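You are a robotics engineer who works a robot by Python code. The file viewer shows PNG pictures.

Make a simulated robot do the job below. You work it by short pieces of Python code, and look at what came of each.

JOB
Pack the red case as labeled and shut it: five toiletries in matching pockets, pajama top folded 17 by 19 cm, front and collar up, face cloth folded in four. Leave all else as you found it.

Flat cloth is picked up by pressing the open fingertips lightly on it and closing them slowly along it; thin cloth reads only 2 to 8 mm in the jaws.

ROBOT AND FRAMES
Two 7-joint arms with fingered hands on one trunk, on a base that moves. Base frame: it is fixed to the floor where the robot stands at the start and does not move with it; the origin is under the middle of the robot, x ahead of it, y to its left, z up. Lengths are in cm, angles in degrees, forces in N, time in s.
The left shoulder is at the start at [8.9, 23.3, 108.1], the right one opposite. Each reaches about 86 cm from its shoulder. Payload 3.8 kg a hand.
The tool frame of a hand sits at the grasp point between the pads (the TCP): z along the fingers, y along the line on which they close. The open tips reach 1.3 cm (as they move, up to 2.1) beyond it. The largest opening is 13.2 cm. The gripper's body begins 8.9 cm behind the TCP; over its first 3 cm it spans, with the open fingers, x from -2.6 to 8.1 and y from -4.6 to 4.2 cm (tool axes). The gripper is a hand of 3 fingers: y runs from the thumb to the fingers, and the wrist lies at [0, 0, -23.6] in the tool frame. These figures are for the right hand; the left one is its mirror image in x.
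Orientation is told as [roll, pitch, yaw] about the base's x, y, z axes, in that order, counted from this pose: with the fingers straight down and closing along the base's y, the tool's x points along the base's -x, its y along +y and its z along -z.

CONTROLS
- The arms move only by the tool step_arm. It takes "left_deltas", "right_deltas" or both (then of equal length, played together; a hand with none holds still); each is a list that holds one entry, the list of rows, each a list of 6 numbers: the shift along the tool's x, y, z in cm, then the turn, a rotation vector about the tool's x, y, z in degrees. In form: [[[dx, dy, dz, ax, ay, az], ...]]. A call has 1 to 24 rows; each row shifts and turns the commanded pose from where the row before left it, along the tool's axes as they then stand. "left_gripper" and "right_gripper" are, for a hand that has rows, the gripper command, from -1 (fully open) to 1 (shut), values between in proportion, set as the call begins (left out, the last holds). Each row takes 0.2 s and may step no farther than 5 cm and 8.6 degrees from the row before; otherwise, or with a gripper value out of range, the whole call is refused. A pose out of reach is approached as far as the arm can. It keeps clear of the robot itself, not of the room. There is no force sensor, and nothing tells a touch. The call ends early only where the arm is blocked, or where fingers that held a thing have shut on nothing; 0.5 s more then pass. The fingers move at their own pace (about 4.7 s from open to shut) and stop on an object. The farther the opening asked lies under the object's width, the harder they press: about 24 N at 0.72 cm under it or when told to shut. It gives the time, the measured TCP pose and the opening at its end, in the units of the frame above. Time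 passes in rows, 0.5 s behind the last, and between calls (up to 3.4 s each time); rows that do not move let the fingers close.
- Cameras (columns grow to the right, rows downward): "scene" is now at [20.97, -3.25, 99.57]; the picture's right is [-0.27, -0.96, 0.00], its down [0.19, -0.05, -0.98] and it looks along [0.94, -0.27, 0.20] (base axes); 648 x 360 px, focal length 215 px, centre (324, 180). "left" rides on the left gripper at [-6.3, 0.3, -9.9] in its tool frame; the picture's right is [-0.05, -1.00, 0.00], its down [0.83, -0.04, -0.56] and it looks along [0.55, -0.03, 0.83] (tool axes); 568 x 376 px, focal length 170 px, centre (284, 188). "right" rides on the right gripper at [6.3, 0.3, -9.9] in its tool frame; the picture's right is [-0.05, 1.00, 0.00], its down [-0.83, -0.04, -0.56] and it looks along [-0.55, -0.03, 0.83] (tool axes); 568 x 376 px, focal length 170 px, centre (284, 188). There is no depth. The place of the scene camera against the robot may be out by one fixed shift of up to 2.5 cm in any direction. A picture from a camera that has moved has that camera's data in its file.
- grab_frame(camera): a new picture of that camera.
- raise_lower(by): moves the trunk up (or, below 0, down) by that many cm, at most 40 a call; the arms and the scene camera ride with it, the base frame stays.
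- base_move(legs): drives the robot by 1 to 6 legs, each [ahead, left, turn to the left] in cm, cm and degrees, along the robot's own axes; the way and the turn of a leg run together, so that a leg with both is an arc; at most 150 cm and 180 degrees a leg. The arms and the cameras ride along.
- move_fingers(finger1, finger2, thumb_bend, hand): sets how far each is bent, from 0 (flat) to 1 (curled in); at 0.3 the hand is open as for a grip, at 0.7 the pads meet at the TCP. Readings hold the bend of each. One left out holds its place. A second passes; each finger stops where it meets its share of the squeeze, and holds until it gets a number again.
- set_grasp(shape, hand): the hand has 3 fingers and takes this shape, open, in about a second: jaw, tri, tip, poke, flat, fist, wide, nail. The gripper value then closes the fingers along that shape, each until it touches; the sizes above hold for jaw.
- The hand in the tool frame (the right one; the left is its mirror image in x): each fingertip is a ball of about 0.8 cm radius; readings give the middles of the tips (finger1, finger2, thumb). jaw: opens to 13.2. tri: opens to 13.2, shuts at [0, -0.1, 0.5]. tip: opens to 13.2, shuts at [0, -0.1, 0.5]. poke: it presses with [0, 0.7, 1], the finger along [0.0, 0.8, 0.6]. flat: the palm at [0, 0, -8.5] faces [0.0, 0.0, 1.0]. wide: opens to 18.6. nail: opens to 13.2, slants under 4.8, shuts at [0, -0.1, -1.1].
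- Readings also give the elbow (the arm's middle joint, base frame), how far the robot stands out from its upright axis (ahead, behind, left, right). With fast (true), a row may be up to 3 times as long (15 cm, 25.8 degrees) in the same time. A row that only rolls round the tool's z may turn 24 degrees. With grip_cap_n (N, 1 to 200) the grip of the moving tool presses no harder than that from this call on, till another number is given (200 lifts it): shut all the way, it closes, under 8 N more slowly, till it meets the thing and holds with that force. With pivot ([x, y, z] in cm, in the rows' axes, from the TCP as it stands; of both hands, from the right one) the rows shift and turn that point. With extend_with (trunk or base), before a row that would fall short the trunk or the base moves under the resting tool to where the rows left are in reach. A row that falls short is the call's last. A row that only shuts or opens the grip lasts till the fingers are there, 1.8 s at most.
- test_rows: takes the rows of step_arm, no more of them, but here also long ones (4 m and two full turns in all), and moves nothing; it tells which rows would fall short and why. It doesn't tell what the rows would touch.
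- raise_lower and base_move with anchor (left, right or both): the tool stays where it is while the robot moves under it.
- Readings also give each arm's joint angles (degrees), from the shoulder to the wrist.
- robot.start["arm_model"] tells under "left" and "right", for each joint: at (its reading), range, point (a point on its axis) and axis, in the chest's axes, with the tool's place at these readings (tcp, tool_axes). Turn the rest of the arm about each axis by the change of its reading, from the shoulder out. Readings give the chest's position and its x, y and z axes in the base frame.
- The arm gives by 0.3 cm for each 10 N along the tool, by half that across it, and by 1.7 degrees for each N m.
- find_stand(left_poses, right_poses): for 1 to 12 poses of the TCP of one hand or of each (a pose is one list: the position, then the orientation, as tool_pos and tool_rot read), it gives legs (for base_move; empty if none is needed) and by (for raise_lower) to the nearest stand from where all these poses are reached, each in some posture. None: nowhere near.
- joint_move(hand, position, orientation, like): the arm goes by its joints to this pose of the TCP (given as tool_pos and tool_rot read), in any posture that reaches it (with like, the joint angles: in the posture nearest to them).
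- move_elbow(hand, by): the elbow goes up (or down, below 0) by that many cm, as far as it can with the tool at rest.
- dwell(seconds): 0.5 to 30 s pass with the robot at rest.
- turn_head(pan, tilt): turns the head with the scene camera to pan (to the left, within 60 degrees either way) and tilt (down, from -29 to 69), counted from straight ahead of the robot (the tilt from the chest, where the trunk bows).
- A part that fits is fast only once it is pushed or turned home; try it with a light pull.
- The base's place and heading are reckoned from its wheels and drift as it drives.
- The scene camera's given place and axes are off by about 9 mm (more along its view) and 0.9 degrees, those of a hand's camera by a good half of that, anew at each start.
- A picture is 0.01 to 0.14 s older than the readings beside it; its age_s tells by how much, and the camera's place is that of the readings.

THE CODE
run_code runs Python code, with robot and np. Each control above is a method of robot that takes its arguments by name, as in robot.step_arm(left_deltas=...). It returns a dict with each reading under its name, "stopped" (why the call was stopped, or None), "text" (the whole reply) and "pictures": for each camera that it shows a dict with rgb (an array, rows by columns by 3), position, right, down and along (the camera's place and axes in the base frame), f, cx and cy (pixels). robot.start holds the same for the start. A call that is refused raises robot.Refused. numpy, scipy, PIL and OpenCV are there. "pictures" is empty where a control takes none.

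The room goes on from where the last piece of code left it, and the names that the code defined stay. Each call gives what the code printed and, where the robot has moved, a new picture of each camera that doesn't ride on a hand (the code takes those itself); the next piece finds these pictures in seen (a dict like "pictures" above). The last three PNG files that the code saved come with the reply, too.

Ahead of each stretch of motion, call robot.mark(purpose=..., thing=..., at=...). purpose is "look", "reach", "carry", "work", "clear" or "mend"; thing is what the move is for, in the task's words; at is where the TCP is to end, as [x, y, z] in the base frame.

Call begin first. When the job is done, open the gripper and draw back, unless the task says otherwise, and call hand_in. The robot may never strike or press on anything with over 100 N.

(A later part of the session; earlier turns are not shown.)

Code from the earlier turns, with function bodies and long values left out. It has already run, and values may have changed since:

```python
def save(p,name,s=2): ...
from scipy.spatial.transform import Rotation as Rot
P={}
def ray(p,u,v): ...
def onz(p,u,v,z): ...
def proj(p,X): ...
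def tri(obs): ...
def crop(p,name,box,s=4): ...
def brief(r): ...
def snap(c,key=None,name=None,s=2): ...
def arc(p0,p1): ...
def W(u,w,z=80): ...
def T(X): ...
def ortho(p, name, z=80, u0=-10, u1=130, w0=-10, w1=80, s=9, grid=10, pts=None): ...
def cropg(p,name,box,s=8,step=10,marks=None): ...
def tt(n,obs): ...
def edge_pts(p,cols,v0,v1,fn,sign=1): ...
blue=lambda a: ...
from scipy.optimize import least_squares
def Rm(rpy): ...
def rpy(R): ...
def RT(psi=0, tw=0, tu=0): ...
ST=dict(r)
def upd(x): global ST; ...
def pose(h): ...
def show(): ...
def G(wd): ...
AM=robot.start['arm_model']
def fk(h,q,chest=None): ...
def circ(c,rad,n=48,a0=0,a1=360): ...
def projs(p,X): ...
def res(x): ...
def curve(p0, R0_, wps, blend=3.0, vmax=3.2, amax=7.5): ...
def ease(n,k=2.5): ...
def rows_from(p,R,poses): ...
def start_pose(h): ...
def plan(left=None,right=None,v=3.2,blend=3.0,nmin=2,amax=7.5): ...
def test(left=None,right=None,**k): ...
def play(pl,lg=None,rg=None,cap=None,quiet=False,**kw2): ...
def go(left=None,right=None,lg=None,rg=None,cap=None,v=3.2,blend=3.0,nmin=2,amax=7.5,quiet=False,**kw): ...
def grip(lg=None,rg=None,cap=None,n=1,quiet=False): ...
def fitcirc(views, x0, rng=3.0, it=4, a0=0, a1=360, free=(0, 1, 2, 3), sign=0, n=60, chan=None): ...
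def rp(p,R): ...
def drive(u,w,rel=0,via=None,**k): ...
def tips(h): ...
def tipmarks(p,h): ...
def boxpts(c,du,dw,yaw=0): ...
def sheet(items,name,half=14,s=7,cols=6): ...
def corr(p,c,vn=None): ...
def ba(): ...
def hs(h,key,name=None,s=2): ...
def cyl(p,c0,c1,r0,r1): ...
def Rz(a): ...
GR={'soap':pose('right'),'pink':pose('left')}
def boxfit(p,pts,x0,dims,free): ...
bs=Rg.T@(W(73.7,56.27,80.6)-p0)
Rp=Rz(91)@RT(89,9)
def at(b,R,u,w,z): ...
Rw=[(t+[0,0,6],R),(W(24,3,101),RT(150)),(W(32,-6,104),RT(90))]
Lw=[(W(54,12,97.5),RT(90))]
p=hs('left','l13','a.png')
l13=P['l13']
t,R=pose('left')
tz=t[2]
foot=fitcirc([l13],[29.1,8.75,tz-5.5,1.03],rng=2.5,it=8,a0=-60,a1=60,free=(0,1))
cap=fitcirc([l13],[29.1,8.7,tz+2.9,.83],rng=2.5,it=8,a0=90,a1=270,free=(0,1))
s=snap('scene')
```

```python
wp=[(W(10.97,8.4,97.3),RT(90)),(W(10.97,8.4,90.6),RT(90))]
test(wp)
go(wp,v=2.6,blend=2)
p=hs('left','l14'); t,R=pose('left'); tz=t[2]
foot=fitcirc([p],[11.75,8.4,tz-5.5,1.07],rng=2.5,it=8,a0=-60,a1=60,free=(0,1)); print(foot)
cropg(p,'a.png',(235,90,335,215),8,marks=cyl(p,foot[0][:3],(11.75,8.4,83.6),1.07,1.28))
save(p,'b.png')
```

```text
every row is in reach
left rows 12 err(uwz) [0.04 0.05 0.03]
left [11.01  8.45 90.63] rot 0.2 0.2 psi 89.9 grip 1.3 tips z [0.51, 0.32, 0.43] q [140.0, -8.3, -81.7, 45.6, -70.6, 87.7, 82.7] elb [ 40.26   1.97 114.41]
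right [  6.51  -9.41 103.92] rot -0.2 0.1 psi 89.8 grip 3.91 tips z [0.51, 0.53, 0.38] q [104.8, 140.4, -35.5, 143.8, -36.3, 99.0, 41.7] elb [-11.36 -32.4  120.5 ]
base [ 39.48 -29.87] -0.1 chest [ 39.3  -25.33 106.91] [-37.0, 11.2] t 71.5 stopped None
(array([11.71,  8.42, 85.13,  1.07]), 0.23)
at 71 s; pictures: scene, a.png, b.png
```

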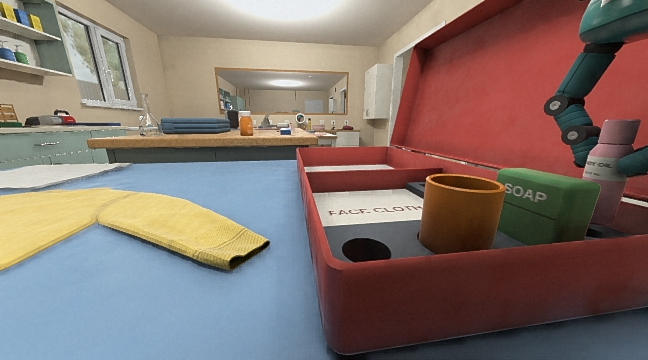

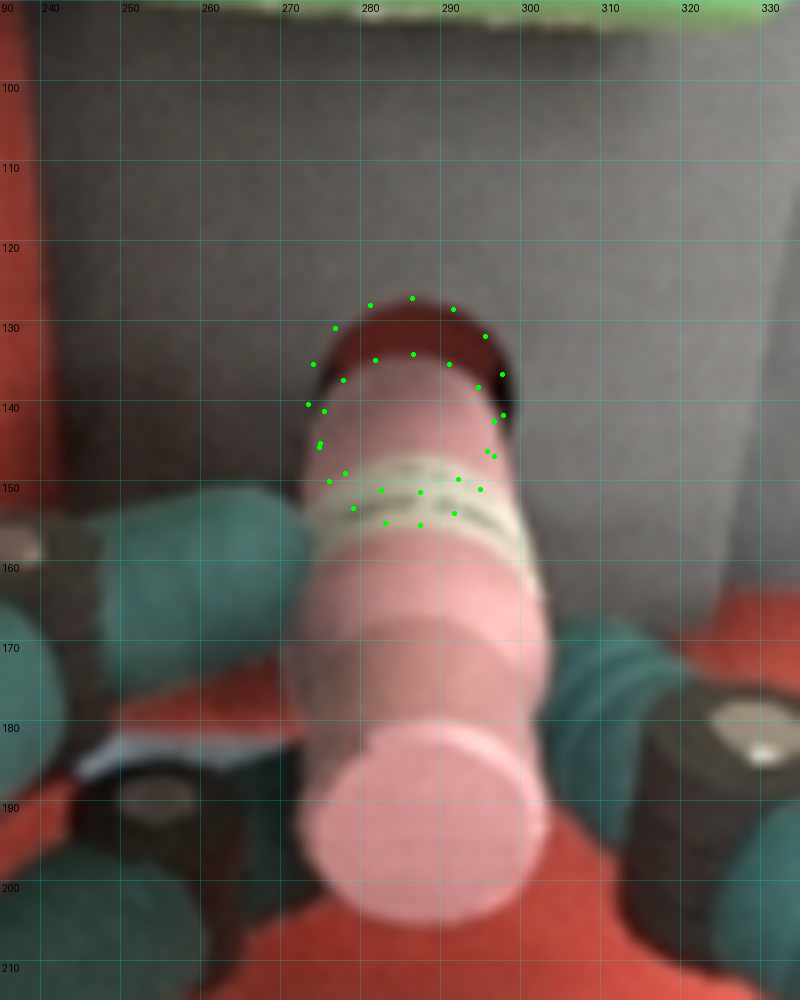

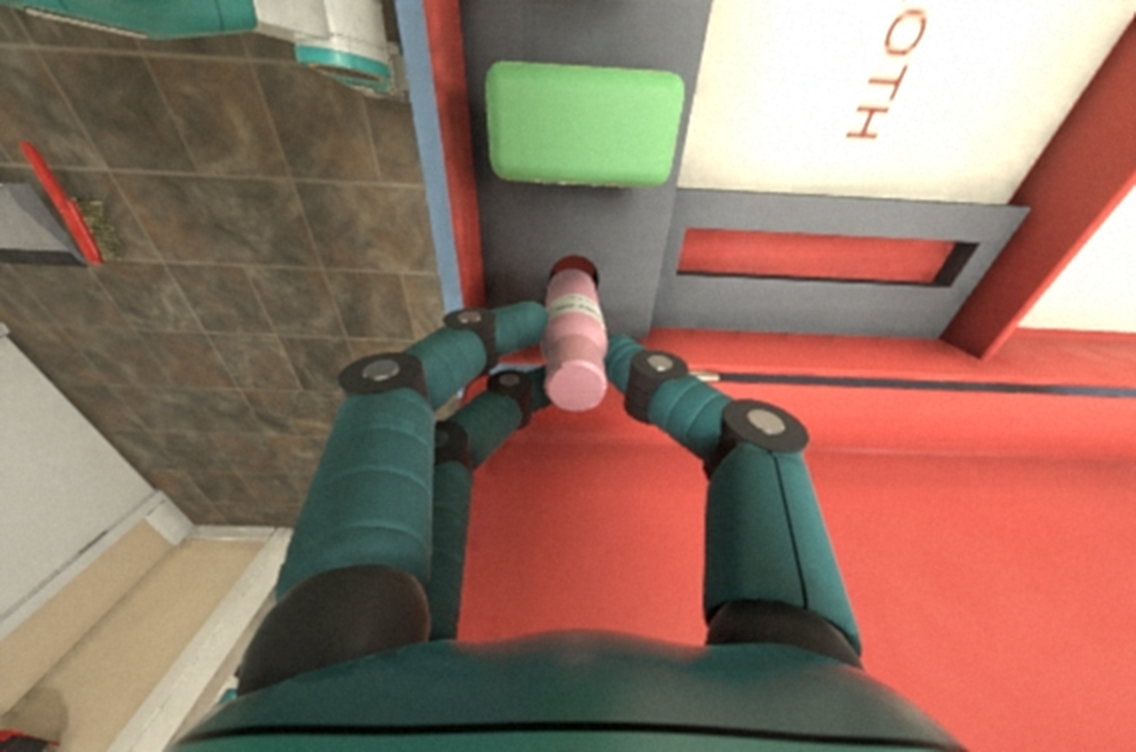

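```python
go([(W(11.03,8.58,89.8),RT(90)),(W(11.03,8.58,86.85),RT(90))],v=1.0,blend=.3)
p=hs('left','l15','a.png')
print('slot',[T(onz(P['l14'],*q,82.2))[:2] for q in [(342.7,114),(490,121),(475,143),(338.3,137)]])
```

```text
left rows 7 err(uwz) [ 0.04 -0.01  0.02]
left [11.07  8.57 86.87] rot -0.2 -0.1 psi 90.2 grip 1.3 tips z [0.51, 0.32, 0.43] q [136.7, -9.3, -84.3, 46.9, -72.5, 84.5, 83.8] elb [ 40.27   2.39 112.51]
right [  6.51  -9.4  103.92] rot -0.2 0.1 psi 89.8 grip 3.91 tips z [0.51, 0.53, 0.38] q [104.8, 140.4, -35.5, 143.8, -36.3, 99.0, 41.7] elb [-11.36 -32.4  120.5 ]
base [ 39.48 -29.87] -0.1 chest [ 39.3  -25.32 106.91] [-37.0, 11.2] t 73.3 stopped None
slot [array([14.32, 14.13]), array([14.45, 29.67]), array([12.1 , 29.68]), array([11.95, 14.22])]
at 73 s; pictures: scene, a.png
```

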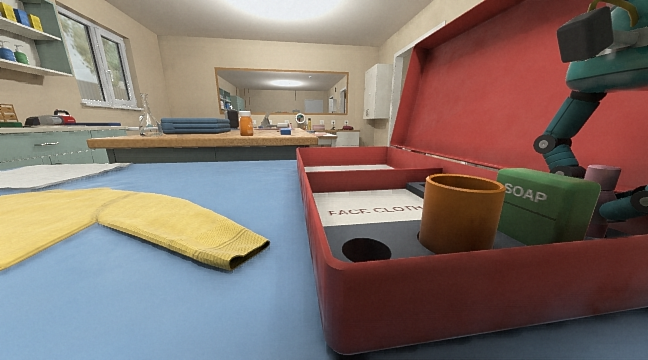

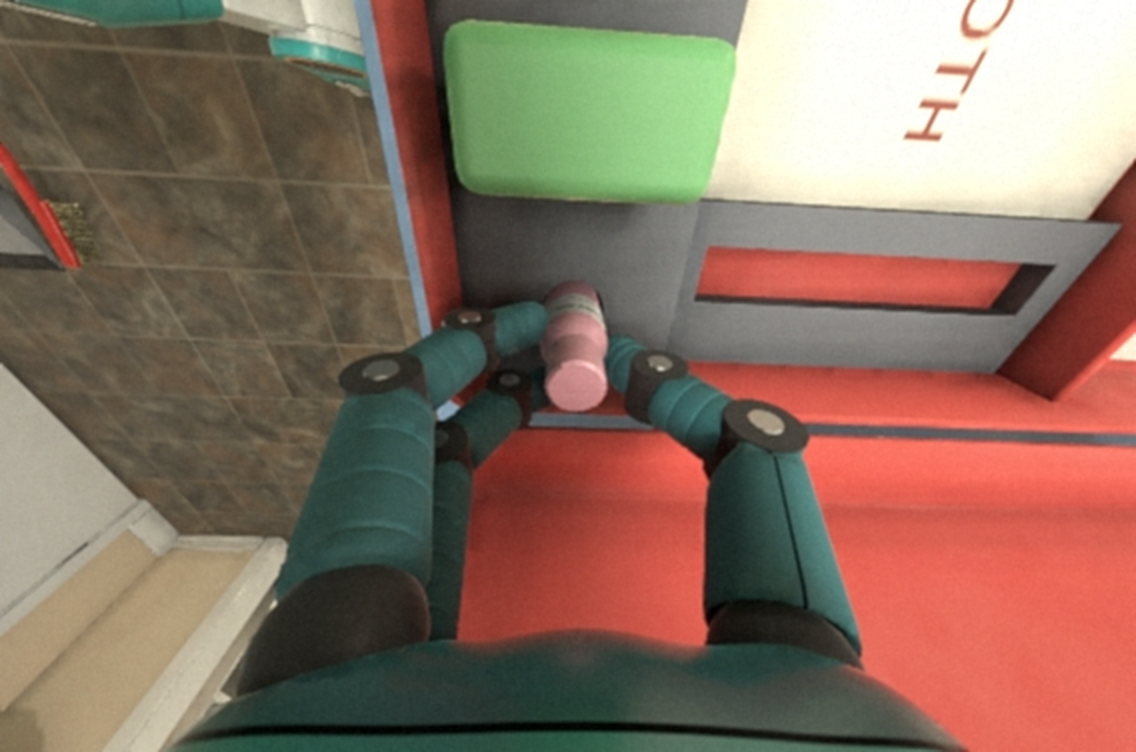

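```python
robot.mark(purpose='clear',thing='pink bottle (toiletry)',at=W(11,8.6,95).tolist())
grip(lg=3.6,quiet=True)
go([(W(11.05,8.58,95),RT(90))],v=2.4,quiet=True)
hs('left','l16','a.png')
robot.mark(purpose='reach',thing='toothbrush case and blue bottle (toiletries)',at=W(108,4.5,90).tolist())
Lw=[(W(40,13,98),RT(90)),(W(74,15,98),RT(90))]
Rw=[(W(14,-2,101),RT(90)),(W(28,7,99),RT(90)),(W(46,6,97),RT(90))]
test(Lw,Rw)
go(Lw,Rw,lg=5.6,rg=4.6,v=4.0,blend=6)
drive(85,-24,0)
hs('left','l17','b.png'); p=hs('right','r11'); ortho(p,'c.png',z=83,u0=90,u1=125,w0=-5,w1=20,s=24,grid=2)
```

```text
right hand would fall short: row 2, 3 (row 2: joint 2 at its end (1 is at the shoulder); short by 0.6 cm and 0.0 degrees; the last pose is in reach with the trunk moved by -20.0 cm; with extend_with the robot looks for a place from which the rows are in reach)
left rows 19 err(uwz) [-22.22  -1.22  -0.14]
right rows 19 err(uwz) [-18.44  -0.04   2.18]
left [51.78 13.78 97.86] rot -0.1 0.1 psi 89.6 grip 5.55 tips z [0.47, 0.49, 0.35] q [129.6, 67.8, -76.6, 114.9, -68.0, 92.4, 76.4] elb [ 80.12   4.28 119.12]
right [27.56  5.96 99.18] rot 0.0 0.0 psi 90.0 grip 4.59 tips z [0.54, 0.48, 0.41] q [-30.1, 146.9, 87.1, 119.0, -56.8, 84.4, 78.5] elb [ -1.04  -2.4  124.09]
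base [ 39.48 -29.87] -0.1 chest [ 39.26 -25.29 106.9 ] [-37.0, 11.2] t 79.6 stopped None
left [97.96 19.86 97.87] rot -0.1 0.0 psi 89.9 grip 5.55 tips z [0.47, 0.49, 0.35] q [129.7, 67.8, -76.7, 114.9, -68.0, 92.4, 76.4] elb [126.18  10.21 119.09]
right [73.69 12.12 99.17] rot 0.0 0.0 psi 90.3 grip 4.59 tips z [0.54, 0.48, 0.41] q [-30.0, 146.9, 87.1, 119.1, -56.7, 84.4, 78.4] elb [ 44.99   3.86 124.09]
base [ 85.42 -23.33] 0.3 chest [ 85.23 -19.19 106.88] [-37.0, 11.2] t 84.3 stopped None
at 84 s; pictures: scene, a.png, b.png, c.png
```

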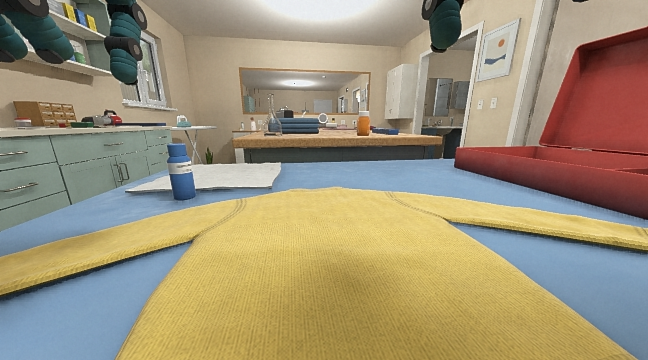

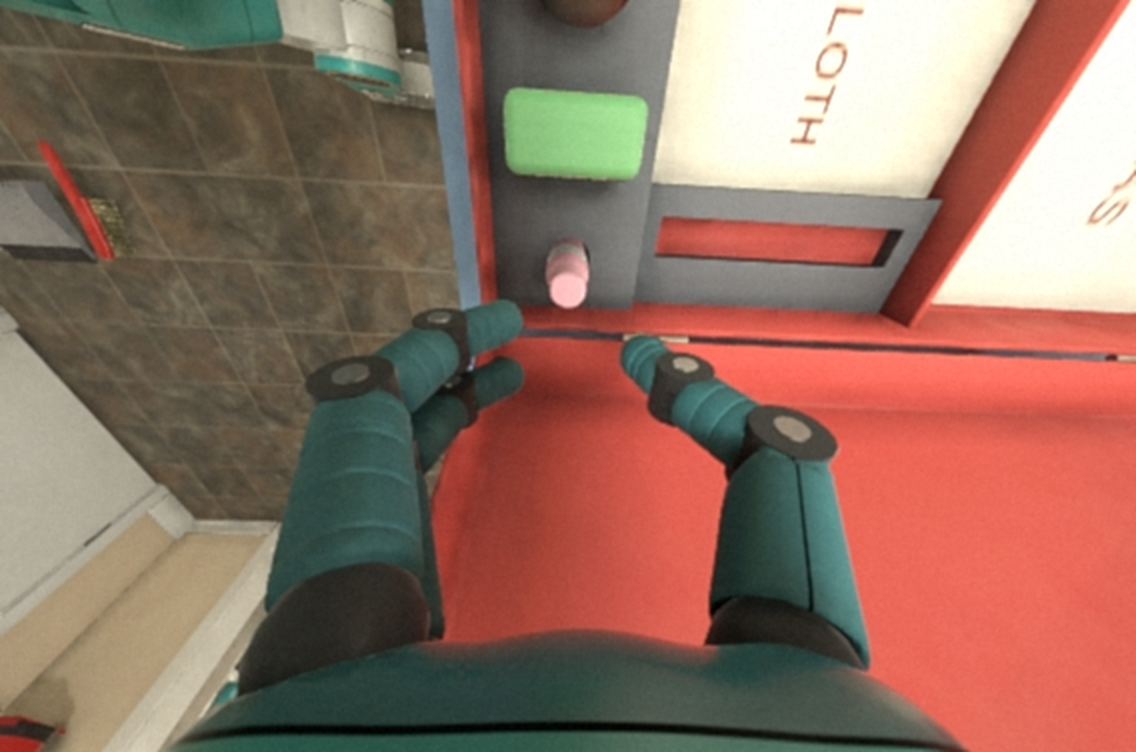

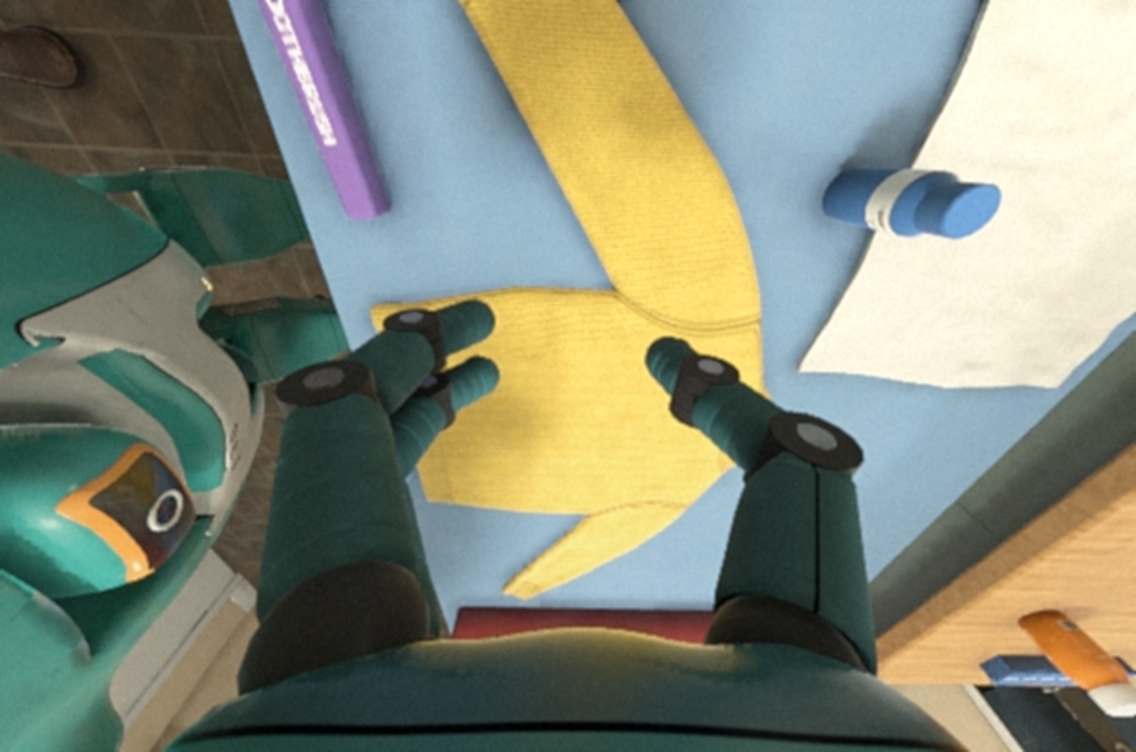

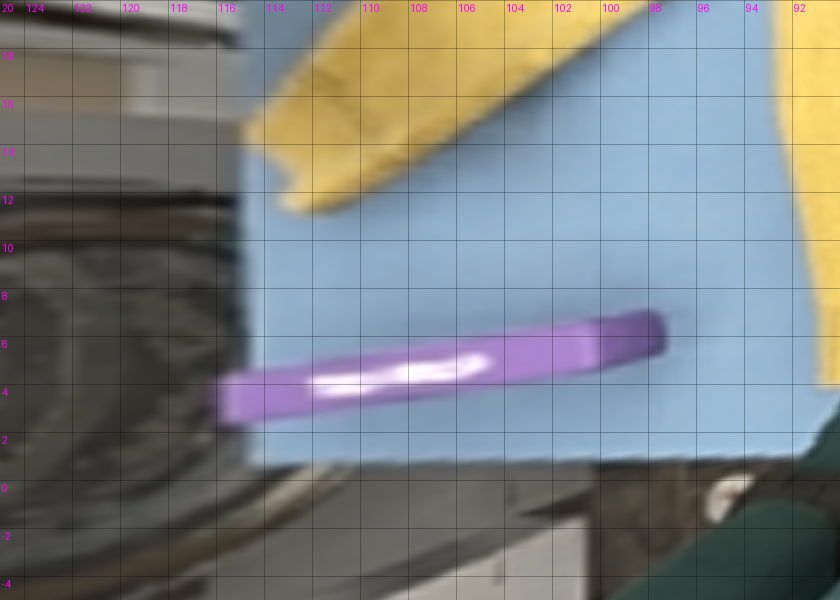

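```python
def check(pl):
    rows={h:rows_from(*start_pose(h),ps) for h,ps in pl.items()}
    n=len(next(iter(rows.values())))
    if n>24:
        idx=np.unique(np.round(np.linspace(0,n-1,24)).astype(int)); rows={h:rows_from(*start_pose(h),[ps[i] for i in idx]) for h,ps in pl.items()}
    t=robot.test_rows(**{h+'_deltas':[rw] for h,rw in rows.items()})['text']
    t='\n'.join(l for l in t.split('\n') if 'fingertips at' not in l)
    return 'fall short' not in t,t
def go(left=None,right=None,lg=None,rg=None,cap=None,v=3.2,blend=3.0,nmin=2,amax=7.5,quiet=False,force=False,**kw):
    pl=plan(left,right,v,blend,nmin,amax); ok,t=check(pl)
    if not ok and not force: raise RuntimeError(t)
    x=play(pl,lg,rg,cap,quiet,**kw)
    for h in pl:
        if np.linalg.norm(pose(h)[0]-pl[h][-1][0])>1.5: show(); raise RuntimeError('fell short '+x['text'][:300])
    return x
l17,r11=P['l17'],P['r11']
for z in [89,89.5,90]: print(z,T(onz(l17,486,104.5,z)))
print('foot',fitcirc([l17],[102,39.5,80.6,1.6],rng=4,it=8,a0=200,a1=340,free=(0,1)))
for z in [83,83.4]: print([T(onz(l17,*q,z))[:2] for q in [(174,109),(189,108),(129,0),(150,0)]])
cropg(l17,'a.png',(400,70,510,130),9)
```

```text
89 [102.9   40.25  89.  ]
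89.5 [102.93  39.71  89.5 ]
90 [102.97  39.17  90.  ]
foot (array([102.78,  39.53,  80.6 ,   1.6 ]), 0.9)
[array([99.69,  4.56]), array([99.93,  6.64]), array([109.96,   3.04]), array([110.07,   5.21])]
[array([99.76,  4.79]), array([100.  ,   6.84]), array([109.87,   3.3 ]), array([109.98,   5.44])]
at 84 s; pictures: a.png
```

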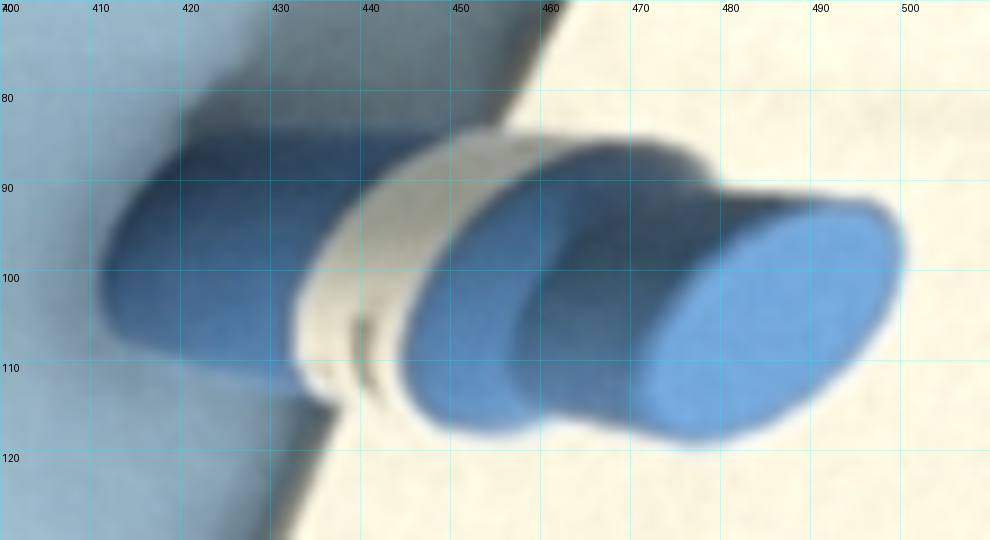

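```python
robot.mark(purpose='reach',thing='blue bottle (toiletry)',at=W(102.9,39.6,86.5).tolist())
go([(W(102.5,36,96),RT(90)),(W(102.9,39.6,92.3),RT(90))],v=3.0,blend=3)
p=hs('left','l18')
cap=fitcirc([p,l17],[102.9,39.6,89.6,1.25],rng=3,it=8); foot=fitcirc([p],[102.9,39.6,80.6,1.6],rng=3,it=8,a0=-60,a1=60,free=(0,1)); print(cap,foot)
cropg(p,'a.png',(235,90,335,215),8,marks=cyl(p,foot[0][:3],cap[0][:3],1.6,cap[0][3])); save(p,'b.png')
```

```text
left rows 10 err(uwz) [ 0.02 -0.06  0.02]
left [102.92  39.54  92.32] rot 0.1 0.2 psi 89.9 grip 5.55 tips z [0.47, 0.49, 0.35] q [121.9, 53.0, -82.1, 66.7, -78.1, 92.2, 40.3] elb [119.97  15.03 114.2 ]
right [73.74 12.11 99.18] rot 0.0 0.0 psi 90.3 grip 4.59 tips z [0.54, 0.48, 0.41] q [-30.0, 146.9, 87.1, 119.0, -56.7, 84.4, 78.4] elb [ 44.99   3.86 124.09]
base [ 85.44 -23.33] 0.3 chest [ 85.28 -19.2  106.87] [-37.0, 11.2] t 86.7 stopped None
(array([102.69,  39.88,  89.47,   1.24]), 0.86) (array([103.39,  39.85,  80.6 ,   1.6 ]), 0.69)
at 87 s; pictures: scene, a.png, b.png
```

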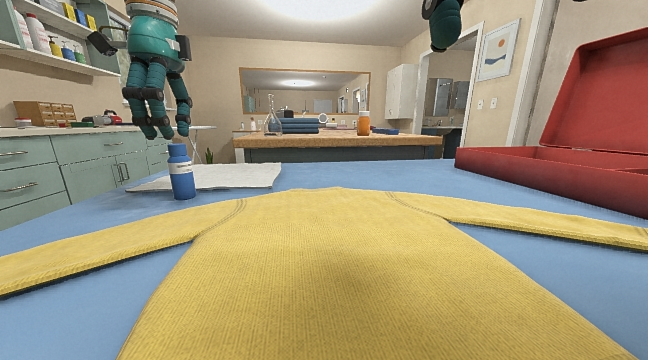

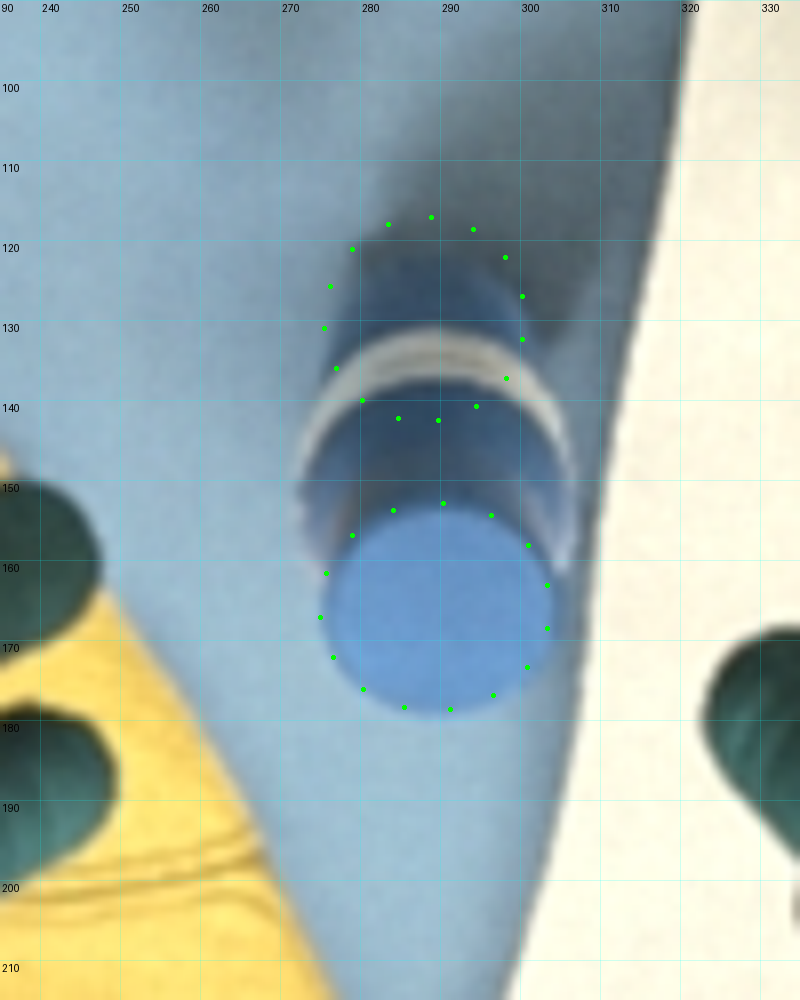

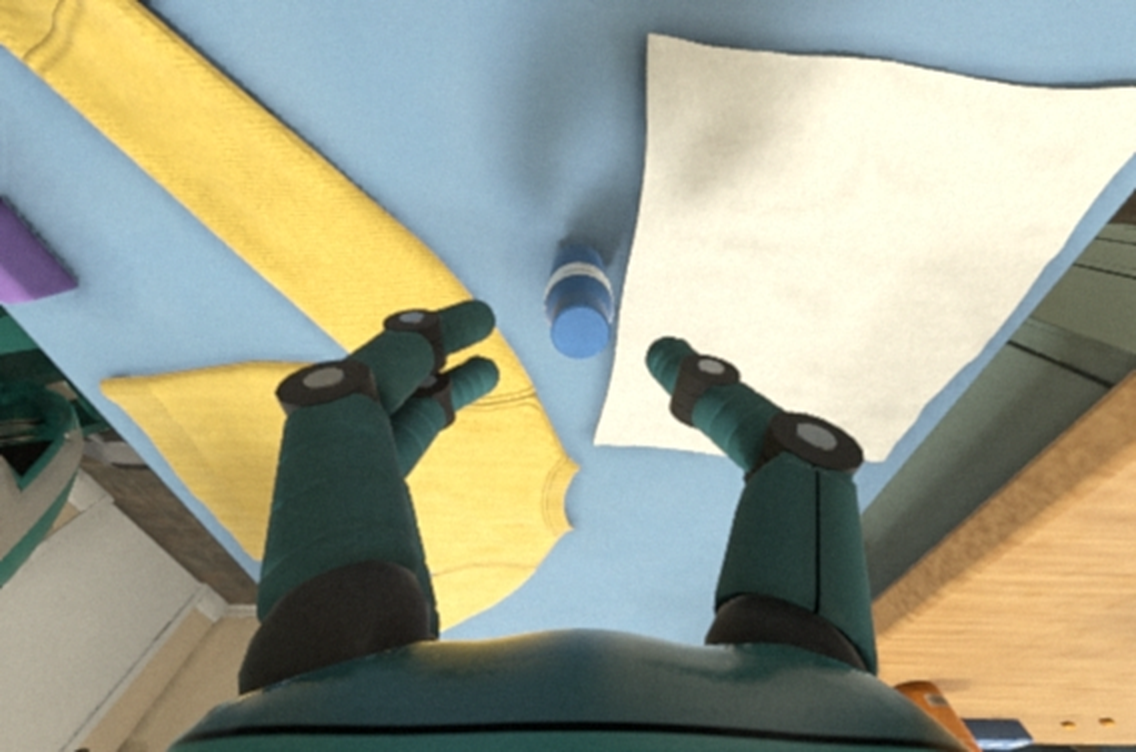

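```python
go([(W(102.72,39.9,86.3),RT(90))],lg=4.8,v=1.6,quiet=True)
hs('left','l19')
grip(lg=0,cap=8,n=4); print(ST['left_fingertips'])
GR['blue']=pose('left'); hs('left','l20','a.png')
robot.mark(purpose='carry',thing='blue bottle (toiletry)',at=W(32.2,8.3,86.9).tolist())
go([(W(102.72,39.9,91),RT(90)),(W(125,32,97),RT(90))],v=3.0,blend=3)
```

```text
left [102.61  39.96  86.37] rot 0.0 -0.3 psi 90.0 grip 2.73 tips z [0.57, 0.53, 0.41] q [116.8, 51.3, -83.3, 67.3, -80.9, 86.7, 41.1] elb [119.83  15.59 111.31]
right [73.74 12.1  99.18] rot 0.0 0.0 psi 90.3 grip 4.59 tips z [0.54, 0.48, 0.41] q [-30.0, 146.9, 87.1, 119.0, -56.7, 84.4, 78.4] elb [ 44.99   3.86 124.09]
base [ 85.44 -23.33] 0.3 chest [ 85.28 -19.2  106.87] [-37.0, 11.2] t 91.3 stopped None
[[-1.18, 2.17, 0.57], [1.13, 1.99, 0.53], [0.0, -2.36, 0.41]]
left rows 13 err(uwz) [ 0.04 -0.08 -0.14]
left [125.04  31.92  96.86] rot -0.1 0.2 psi 89.9 grip 2.76 tips z [0.55, 0.58, 0.39] q [119.5, 85.7, -80.1, 81.5, -76.2, 96.9, 23.1] elb [134.08   3.64 116.1 ]
right [73.74 12.11 99.18] rot 0.0 0.0 psi 90.3 grip 4.59 tips z [0.54, 0.48, 0.41] q [-30.0, 146.9, 87.1, 119.1, -56.7, 84.4, 78.4] elb [ 44.99   3.86 124.09]
base [ 85.44 -23.33] 0.3 chest [ 85.31 -19.21 106.88] [-37.0, 11.2] t 94.4 stopped None
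at 94 s; pictures: scene, a.png
```

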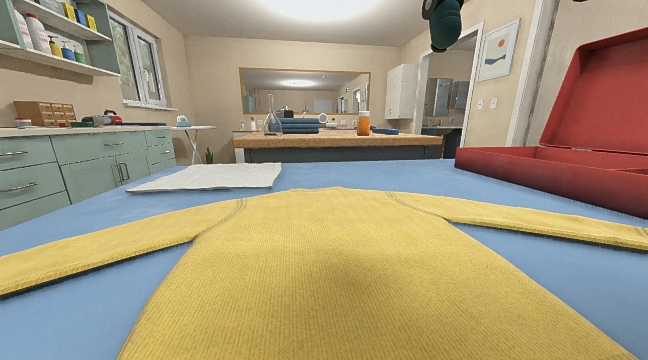

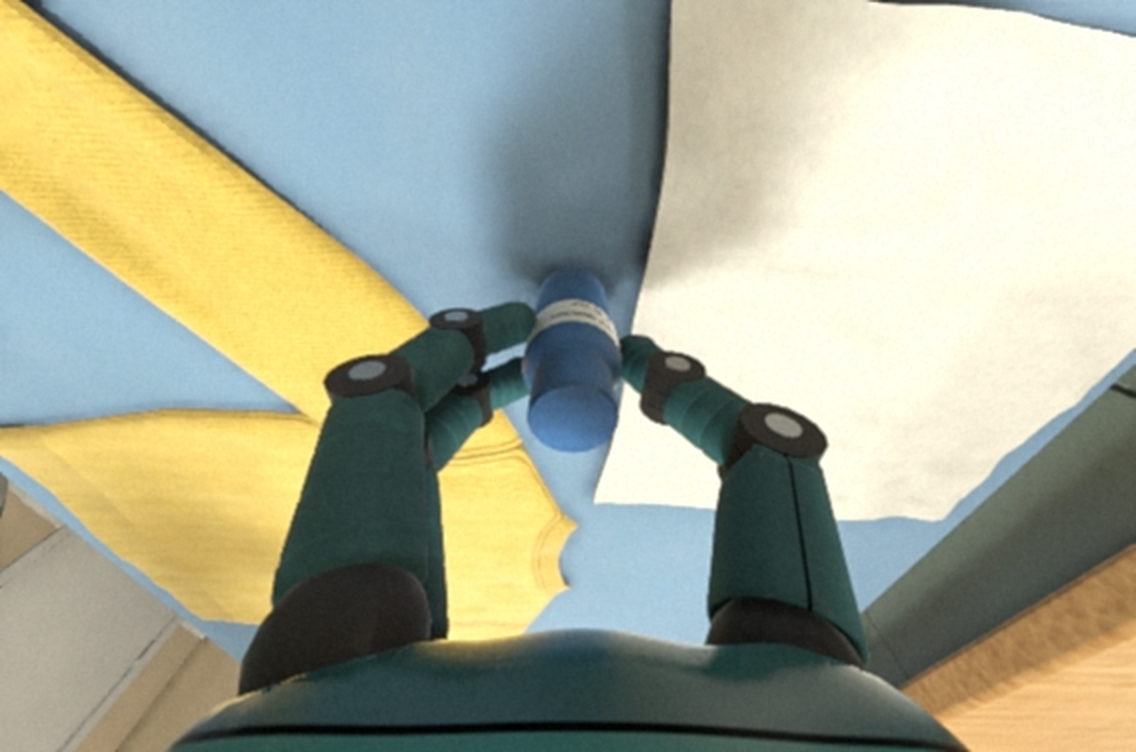

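```python
def ik(h,p,R,q0,wt=0.01,chest=None):
    lo,hi=np.array(AM[h]['range']).T
    def rs(q):
        a,B,_=fk(h,q,chest); return np.concatenate([a-p,Rot.from_matrix(R.T@B).as_rotvec()*30,wt*(q-q0)])
    s=least_squares(rs,np.clip(q0,lo+1,hi-1),bounds=(lo,hi)); return s.x,np.linalg.norm(s.fun[:6])
tgt=W(107.4,4.5,93); Rt=RT(98)
q0=np.array(ST['right_joint angles'])
for like in [[130,15,-78,75,-72,88,90],[90,40,-30,80,-60,90,60]]:
    q,e=ik('right',tgt,Rt,np.array(like,float)); print(q,e,T(fk('right',q)[2][3]))
    for a in np.linspace(0,1,7):
        p_,R_,pts=fk('right',q0+(q-q0)*a); print('  ',T(p_),R_[:,2],T(pts[3]))
test(right=[(W(90,12,97),RT(94)),(tgt,Rt),(W(107.4,4.5,83),Rt)])
```

```text
[139.69   4.97 -74.78  84.52 -72.89  86.82 101.56] 0.005956537241579658 [ 78.41  11.81 117.43]
   [73.76 12.08 99.17] [-0.  0. -1.] [ 45.06   3.86 124.13]
   [ 59.41  19.39 106.82] [ 0.06 -0.28 -0.96] [ 35.46  -6.74 122.73]
   [ 51.26  22.34 105.98] [ 0.31 -0.45 -0.84] [ 29.98  -9.63 111.54]
   [ 58.82  27.24 101.06] [ 0.65 -0.39 -0.65] [ 32.71  -1.38 100.27]
   [ 79.88  27.09 100.91] [ 0.81 -0.07 -0.59] [44.55 11.49 98.35]
   [ 99.93  15.42 100.71] [ 0.57  0.21 -0.8 ] [ 61.83  17.87 106.72]
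   [107.4   4.5  93. ] [-0.  0. -1.] [ 78.41  11.81 117.43]
[127.43  -0.05 -61.88  84.22 -87.19 101.18 104.03] 0.018201232792650544 [ 79.25  12.73 110.73]
   [73.76 12.08 99.17] [-0.  0. -1.] [ 45.06   3.86 124.13]
   [ 58.06  19.49 106.63] [ 0.02 -0.27 -0.96] [ 35.18  -6.73 122.29]
   [ 48.29  21.74 104.55] [ 0.23 -0.42 -0.88] [ 29.73 -10.15 110.66]
   [54.52 26.49 97.26] [ 0.56 -0.38 -0.74] [32.54 -2.79 98.23]
   [75.32 28.07 95.5 ] [ 0.74 -0.08 -0.66] [44.49  9.8  94.28]
   [96.97 18.21 97.09] [ 0.53  0.2  -0.82] [ 62.11  17.18 100.71]
   [107.4    4.51  93.  ] [ 0.  0. -1.] [ 79.25  12.73 110.73]
right hand would fall short: row 1, 2, 3 (row 1: joint 2 at its end (1 is at the shoulder); short by 16.4 cm and 4.0 degrees; another posture of the arm reaches the last pose; with extend_with the robot looks for a place from which the rows are in reach)
at 94 s; pictures: scene
```

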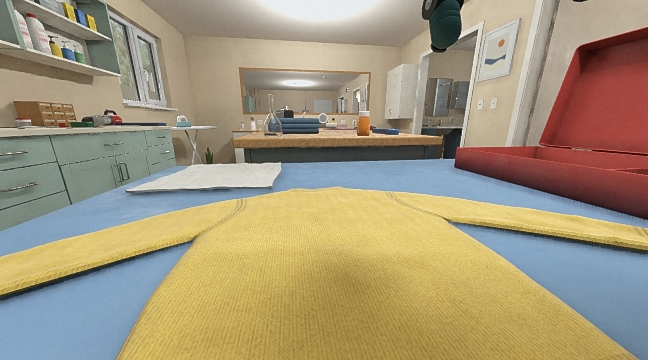

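```python
robot.mark(purpose='reach',thing='toothbrush case (toiletry)',at=W(107.4,4.5,82.9).tolist())
try:
    x=upd(robot.joint_move(hand='right',position=W(107.4,4.8,92).tolist(),orientation=rpy(Rt).tolist(),like=[139.7,5,-74.8,84.5,-72.9,86.8,101.6])); show()
    p=hs('right','r12','a.png'); ortho(p,'b.png',z=83.2,u0=95,u1=120,w0=-4,w1=14,s=40,grid=1)
except robot.Refused as e: print(e)
```

```text
it found no way there; nothing moved
at 94 s; pictures: scene
```

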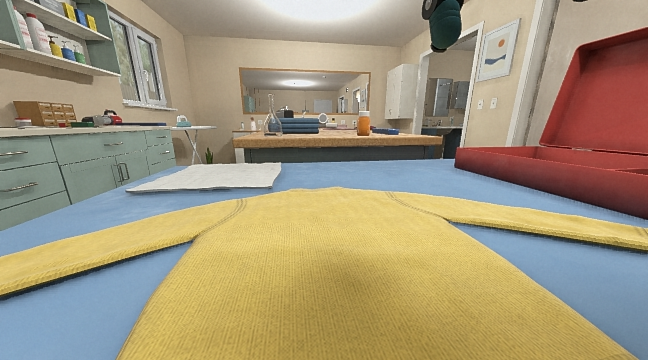

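```python
def segd(p,a,b):
    t=np.clip((p-a)@(b-a)/max((b-a)@(b-a),1e-6),0,1); return np.linalg.norm(p-a-t*(b-a))
p0=pose('right')[0]; res_=[]
for u in [58,66,74,84]:
  for w in [12,20,28]:
    for z in [98,104]:
        tg=W(u,w,z); q,e=ik('right',tg,RT(95),np.array([135,75,-78,110,-68,90,75.]))
        path=[fk('right',q0+(q-q0)*a) for a in np.linspace(0,1,13)]
        res_.append((round(max(segd(x[0],p0,tg) for x in path),1),u,w,z,round(min(x[0][2] for x in path),1),round(min(x[2][3][2] for x in path),1),np.round(q)))
for x in sorted(res_,key=lambda x:x[0])[:14]: print(x)
```

```text
(np.float64(6.4), 58, 12, 104, np.float64(99.2), np.float64(117.4), array([137.,  99., -75., 127., -56., 102.,  57.]))
(np.float64(8.4), 58, 12, 98, np.float64(98.0), np.float64(117.1), array([131., 101., -79., 133., -63.,  94.,  57.]))
(np.float64(9.1), 58, 20, 104, np.float64(99.2), np.float64(115.9), array([134.,  90., -77., 111., -63., 103.,  49.]))
(np.float64(10.3), 58, 20, 98, np.float64(97.9), np.float64(115.5), array([128.,  91., -81., 117., -68.,  94.,  50.]))
(np.float64(11.5), 66, 12, 104, np.float64(99.2), np.float64(115.6), array([139.,  85., -74., 127., -55.,  98.,  71.]))
(np.float64(12.6), 66, 12, 98, np.float64(98.0), np.float64(115.0), array([133.,  86., -78., 133., -62.,  91.,  72.]))
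(np.float64(13.8), 58, 28, 104, np.float64(99.2), np.float64(113.6), array([132.,  80., -80.,  93., -69., 103.,  40.]))
(np.float64(14.3), 58, 28, 98, np.float64(97.2), np.float64(113.3), array([127.,  81., -82.,  99., -72.,  95.,  41.]))
(np.float64(14.3), 66, 20, 104, np.float64(99.2), np.float64(113.9), array([136.,  78., -77., 111., -62., 100.,  61.]))
(np.float64(15.0), 66, 20, 98, np.float64(97.7), np.float64(113.3), array([130.,  79., -80., 117., -67.,  92.,  62.]))
(np.float64(18.4), 74, 12, 104, np.float64(99.2), np.float64(112.9), array([142.,  70., -75., 123., -55.,  94.,  82.]))
(np.float64(18.7), 74, 12, 98, np.float64(98.0), np.float64(112.2), array([136.,  69., -78., 129., -62.,  88.,  84.]))
(np.float64(18.8), 66, 28, 104, np.float64(99.2), np.float64(111.9), array([134.,  70., -79.,  93., -67., 101.,  50.]))
(np.float64(19.3), 66, 28, 98, np.float64(97.0), np.float64(111.3), array([129.,  71., -82.,  99., -71.,  94.,  52.]))
at 94 s; pictures: none, as the robot has not moved
```

```python
robot.mark(purpose='mend',thing='right arm posture, on the way to the toothbrush case',at=W(66,14,100).tolist())
tg=W(66,14,100); q,e=ik('right',tg,RT(95),np.array([135,80,-78,120,-62,92,70.]))
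x=upd(robot.joint_move(hand='right',position=tg.tolist(),orientation=rpy(RT(95)).tolist(),like=q.tolist())); show()
robot.mark(purpose='reach',thing='toothbrush case (toiletry)',at=W(107.4,4.5,82.9).tolist())
go(right=[(W(96,13,96),Rt),(W(107.4,4.6,90),Rt)],v=3.6,blend=6)
p=hs('right','r12','a.png'); ortho(p,'b.png',z=83.2,u0=95,u1=120,w0=-4,w1=14,s=40,grid=1)
```

```text
left [125.02  31.94  96.86] rot -0.1 0.1 psi 89.9 grip 2.67 tips z [0.55, 0.58, 0.4] q [119.5, 85.6, -80.2, 81.4, -76.2, 96.9, 23.2] elb [134.12   3.74 116.1 ]
right [66.02 14.   99.97] rot 0.0 0.0 psi 95.1 grip 4.59 tips z [0.54, 0.48, 0.41] q [131.0, 83.5, -73.2, 127.7, -61.4, 94.8, 70.2] elb [ 38.1    4.   119.69]
base [ 85.44 -23.33] 0.3 chest [ 85.3  -19.21 106.91] [-37.0, 11.2] t 100.4 stopped None
right rows 16 err(uwz) [0.07 0.06 0.08]
left [125.01  31.94  96.87] rot -0.1 0.1 psi 89.9 grip 2.67 tips z [0.55, 0.58, 0.4] q [119.6, 85.6, -80.1, 81.4, -76.2, 97.0, 23.2] elb [134.12   3.74 116.1 ]
right [107.47   4.66  90.08] rot 0.2 0.2 psi 97.8 grip 4.59 tips z [0.54, 0.48, 0.41] q [140.9, 4.7, -81.0, 85.1, -70.8, 80.6, 100.8] elb [ 78.7   11.55 117.7 ]
base [ 85.44 -23.33] 0.3 chest [ 85.3  -19.21 106.88] [-37.0, 11.2] t 104.0 stopped None
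at 104 s; pictures: scene, a.png, b.png
```

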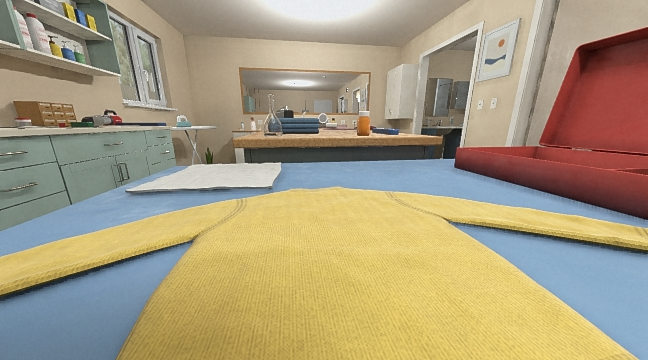

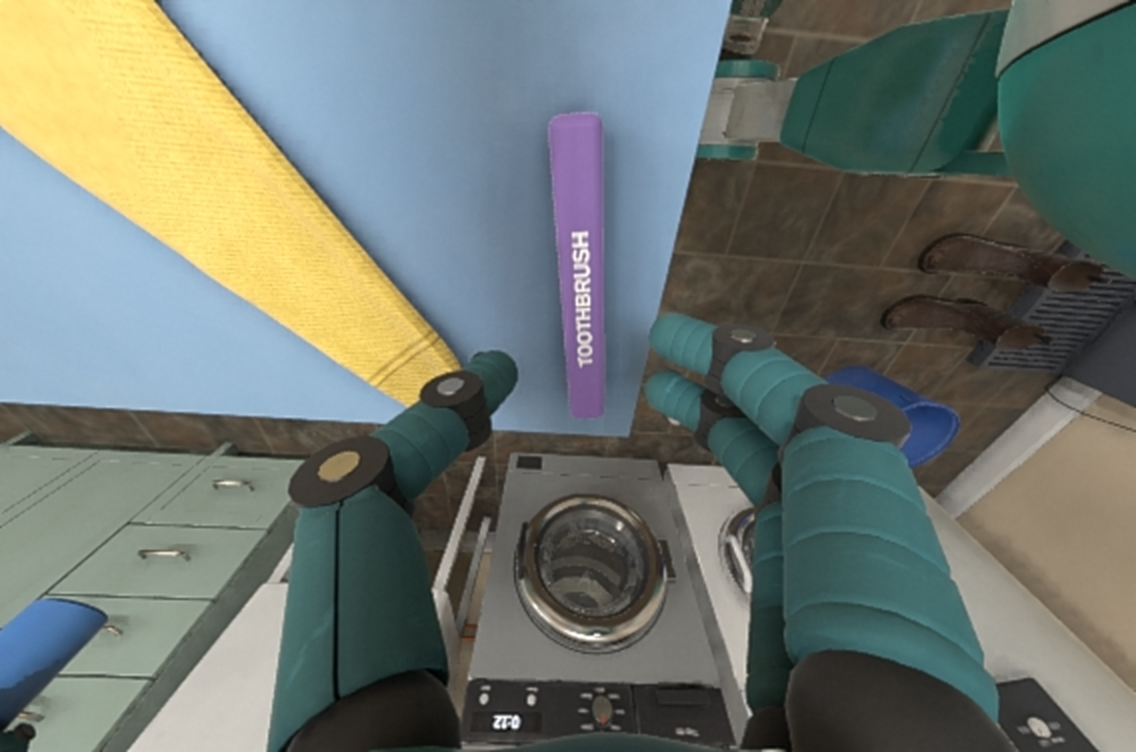

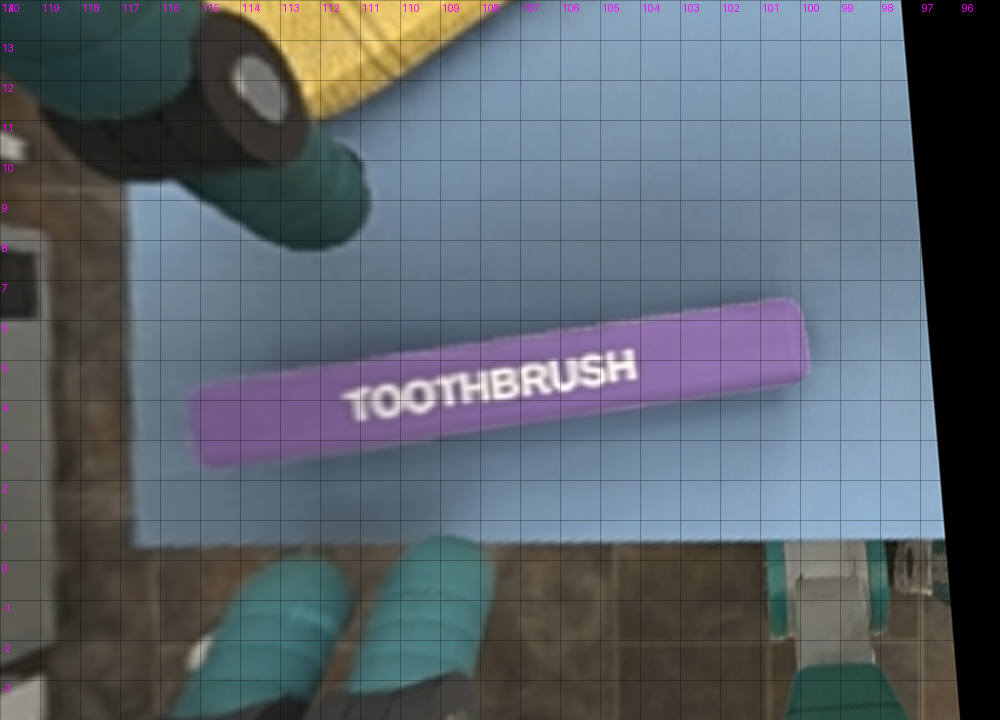

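```python
Rt=RT(98.2)
go(right=[(W(107.35,4.42,83.25),Rt)],rg=3.8,v=1.6,quiet=True)
hs('right','r13')
grip(rg=0,cap=8,n=4); print(ST['right_fingertips'])
GR['tb']=pose('right'); p=hs('right','r14','a.png')
ortho(p,'b.png',z=83.6,u0=95,u1=120,w0=-4,w1=14,s=40,grid=1)
```

```text
left [125.02  31.94  96.87] rot -0.2 0.1 psi 89.9 grip 2.64 tips z [0.55, 0.58, 0.4] q [119.6, 85.6, -80.1, 81.4, -76.2, 97.0, 23.2] elb [134.12   3.74 116.1 ]
right [107.36   4.5   83.2 ] rot -0.4 -0.2 psi 98.2 grip 1.92 tips z [0.48, 0.49, 0.38] q [135.8, 2.0, -87.1, 87.2, -77.0, 74.1, 103.2] elb [ 79.26  12.15 114.2 ]
base [ 85.44 -23.33] 0.3 chest [ 85.3  -19.21 106.88] [-37.0, 11.2] t 107.9 stopped None
[[1.16, 1.74, 0.48], [-1.23, 1.56, 0.49], [-0.01, -1.92, 0.38]]
at 108 s; pictures: scene, a.png, b.png
```

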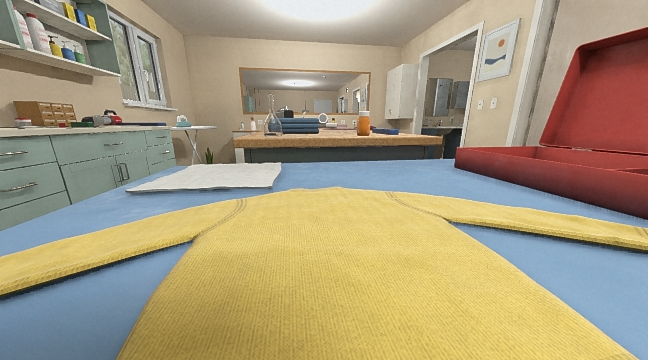

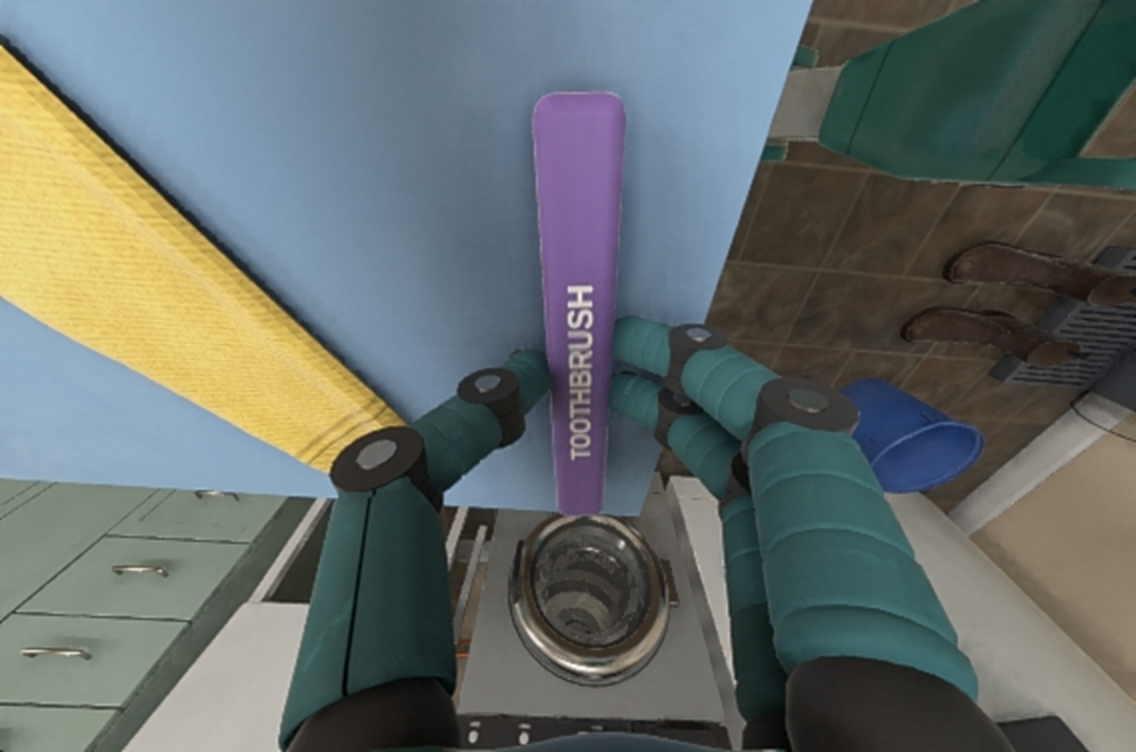

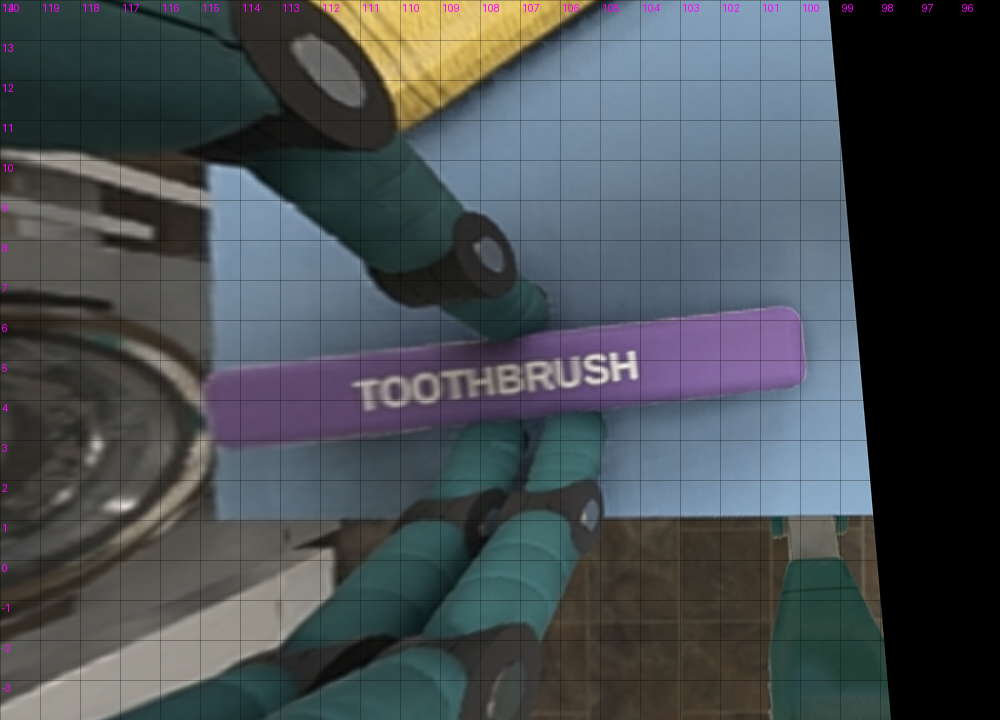

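```python
p0,Rg=GR['tb']; bt=Rg.T@(W(107.35,4.54,80.6)-p0); print(bt)
robot.mark(purpose='carry',thing='toothbrush case and blue bottle (toiletries)',at=W(13.2,21.9,83.8).tolist())
Rw=[(W(107.35,4.5,91),Rt),(W(90,20,96),RT(130)),(W(48,23,96),RT(182))]
Lw=[(W(122,30,97),RT(90)),(W(76,13,97.5),RT(90))]
go(Lw,Rw,v=4.0,blend=5)
drive(61,-24.5,0)
p=hs('right','r15','a.png'); ortho(p,'b.png',z=82.2,u0=-5,u1=45,w0=-2,w1=36,s=24,grid=2); hs('left','l21','c.png')
```

```text
[ 0.02 -0.02  2.6 ]
left rows 21 err(uwz) [0.02 0.19 0.14]
right rows 21 err(uwz) [-0.02  0.12 -0.04]
left [76.02 13.19 97.64] rot 0.1 0.0 psi 90.3 grip 2.67 tips z [0.55, 0.58, 0.4] q [139.0, 30.8, -77.1, 99.1, -66.8, 88.1, 98.9] elb [105.91  14.94 121.09]
right [47.98 23.12 95.96] rot 0.4 -0.3 psi -177.9 grip 1.92 tips z [0.48, 0.49, 0.38] q [112.6, 98.0, -71.5, 106.4, -73.6, 96.1, -56.0] elb [ 33.06  -2.35 115.81]
base [ 85.44 -23.33] 0.3 chest [ 85.31 -19.21 106.84] [-37.0, 11.2] t 112.6 stopped None
left [60.06 12.26 97.61] rot 0.1 0.1 psi 90.4 grip 2.67 tips z [0.55, 0.58, 0.4] q [139.0, 30.9, -77.1, 99.2, -66.9, 88.1, 98.8] elb [ 89.98  14.02 121.  ]
right [32.1  22.26 95.97] rot -0.1 -0.2 psi -177.8 grip 0.0 tips z [0.38, 0.51, 0.38] q [112.5, 98.1, -71.4, 106.3, -73.3, 95.8, -56.2] elb [ 17.04  -3.29 115.78]
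base [ 69.04 -24.22] 0.2 chest [ 69.25 -20.14 106.83] [-36.9, 11.2] t 115.7 stopped stopped in leg 1: the held thing left the tool; the commanded pose is now the measured one
at 116 s; pictures: scene, a.png, b.png, c.png
```

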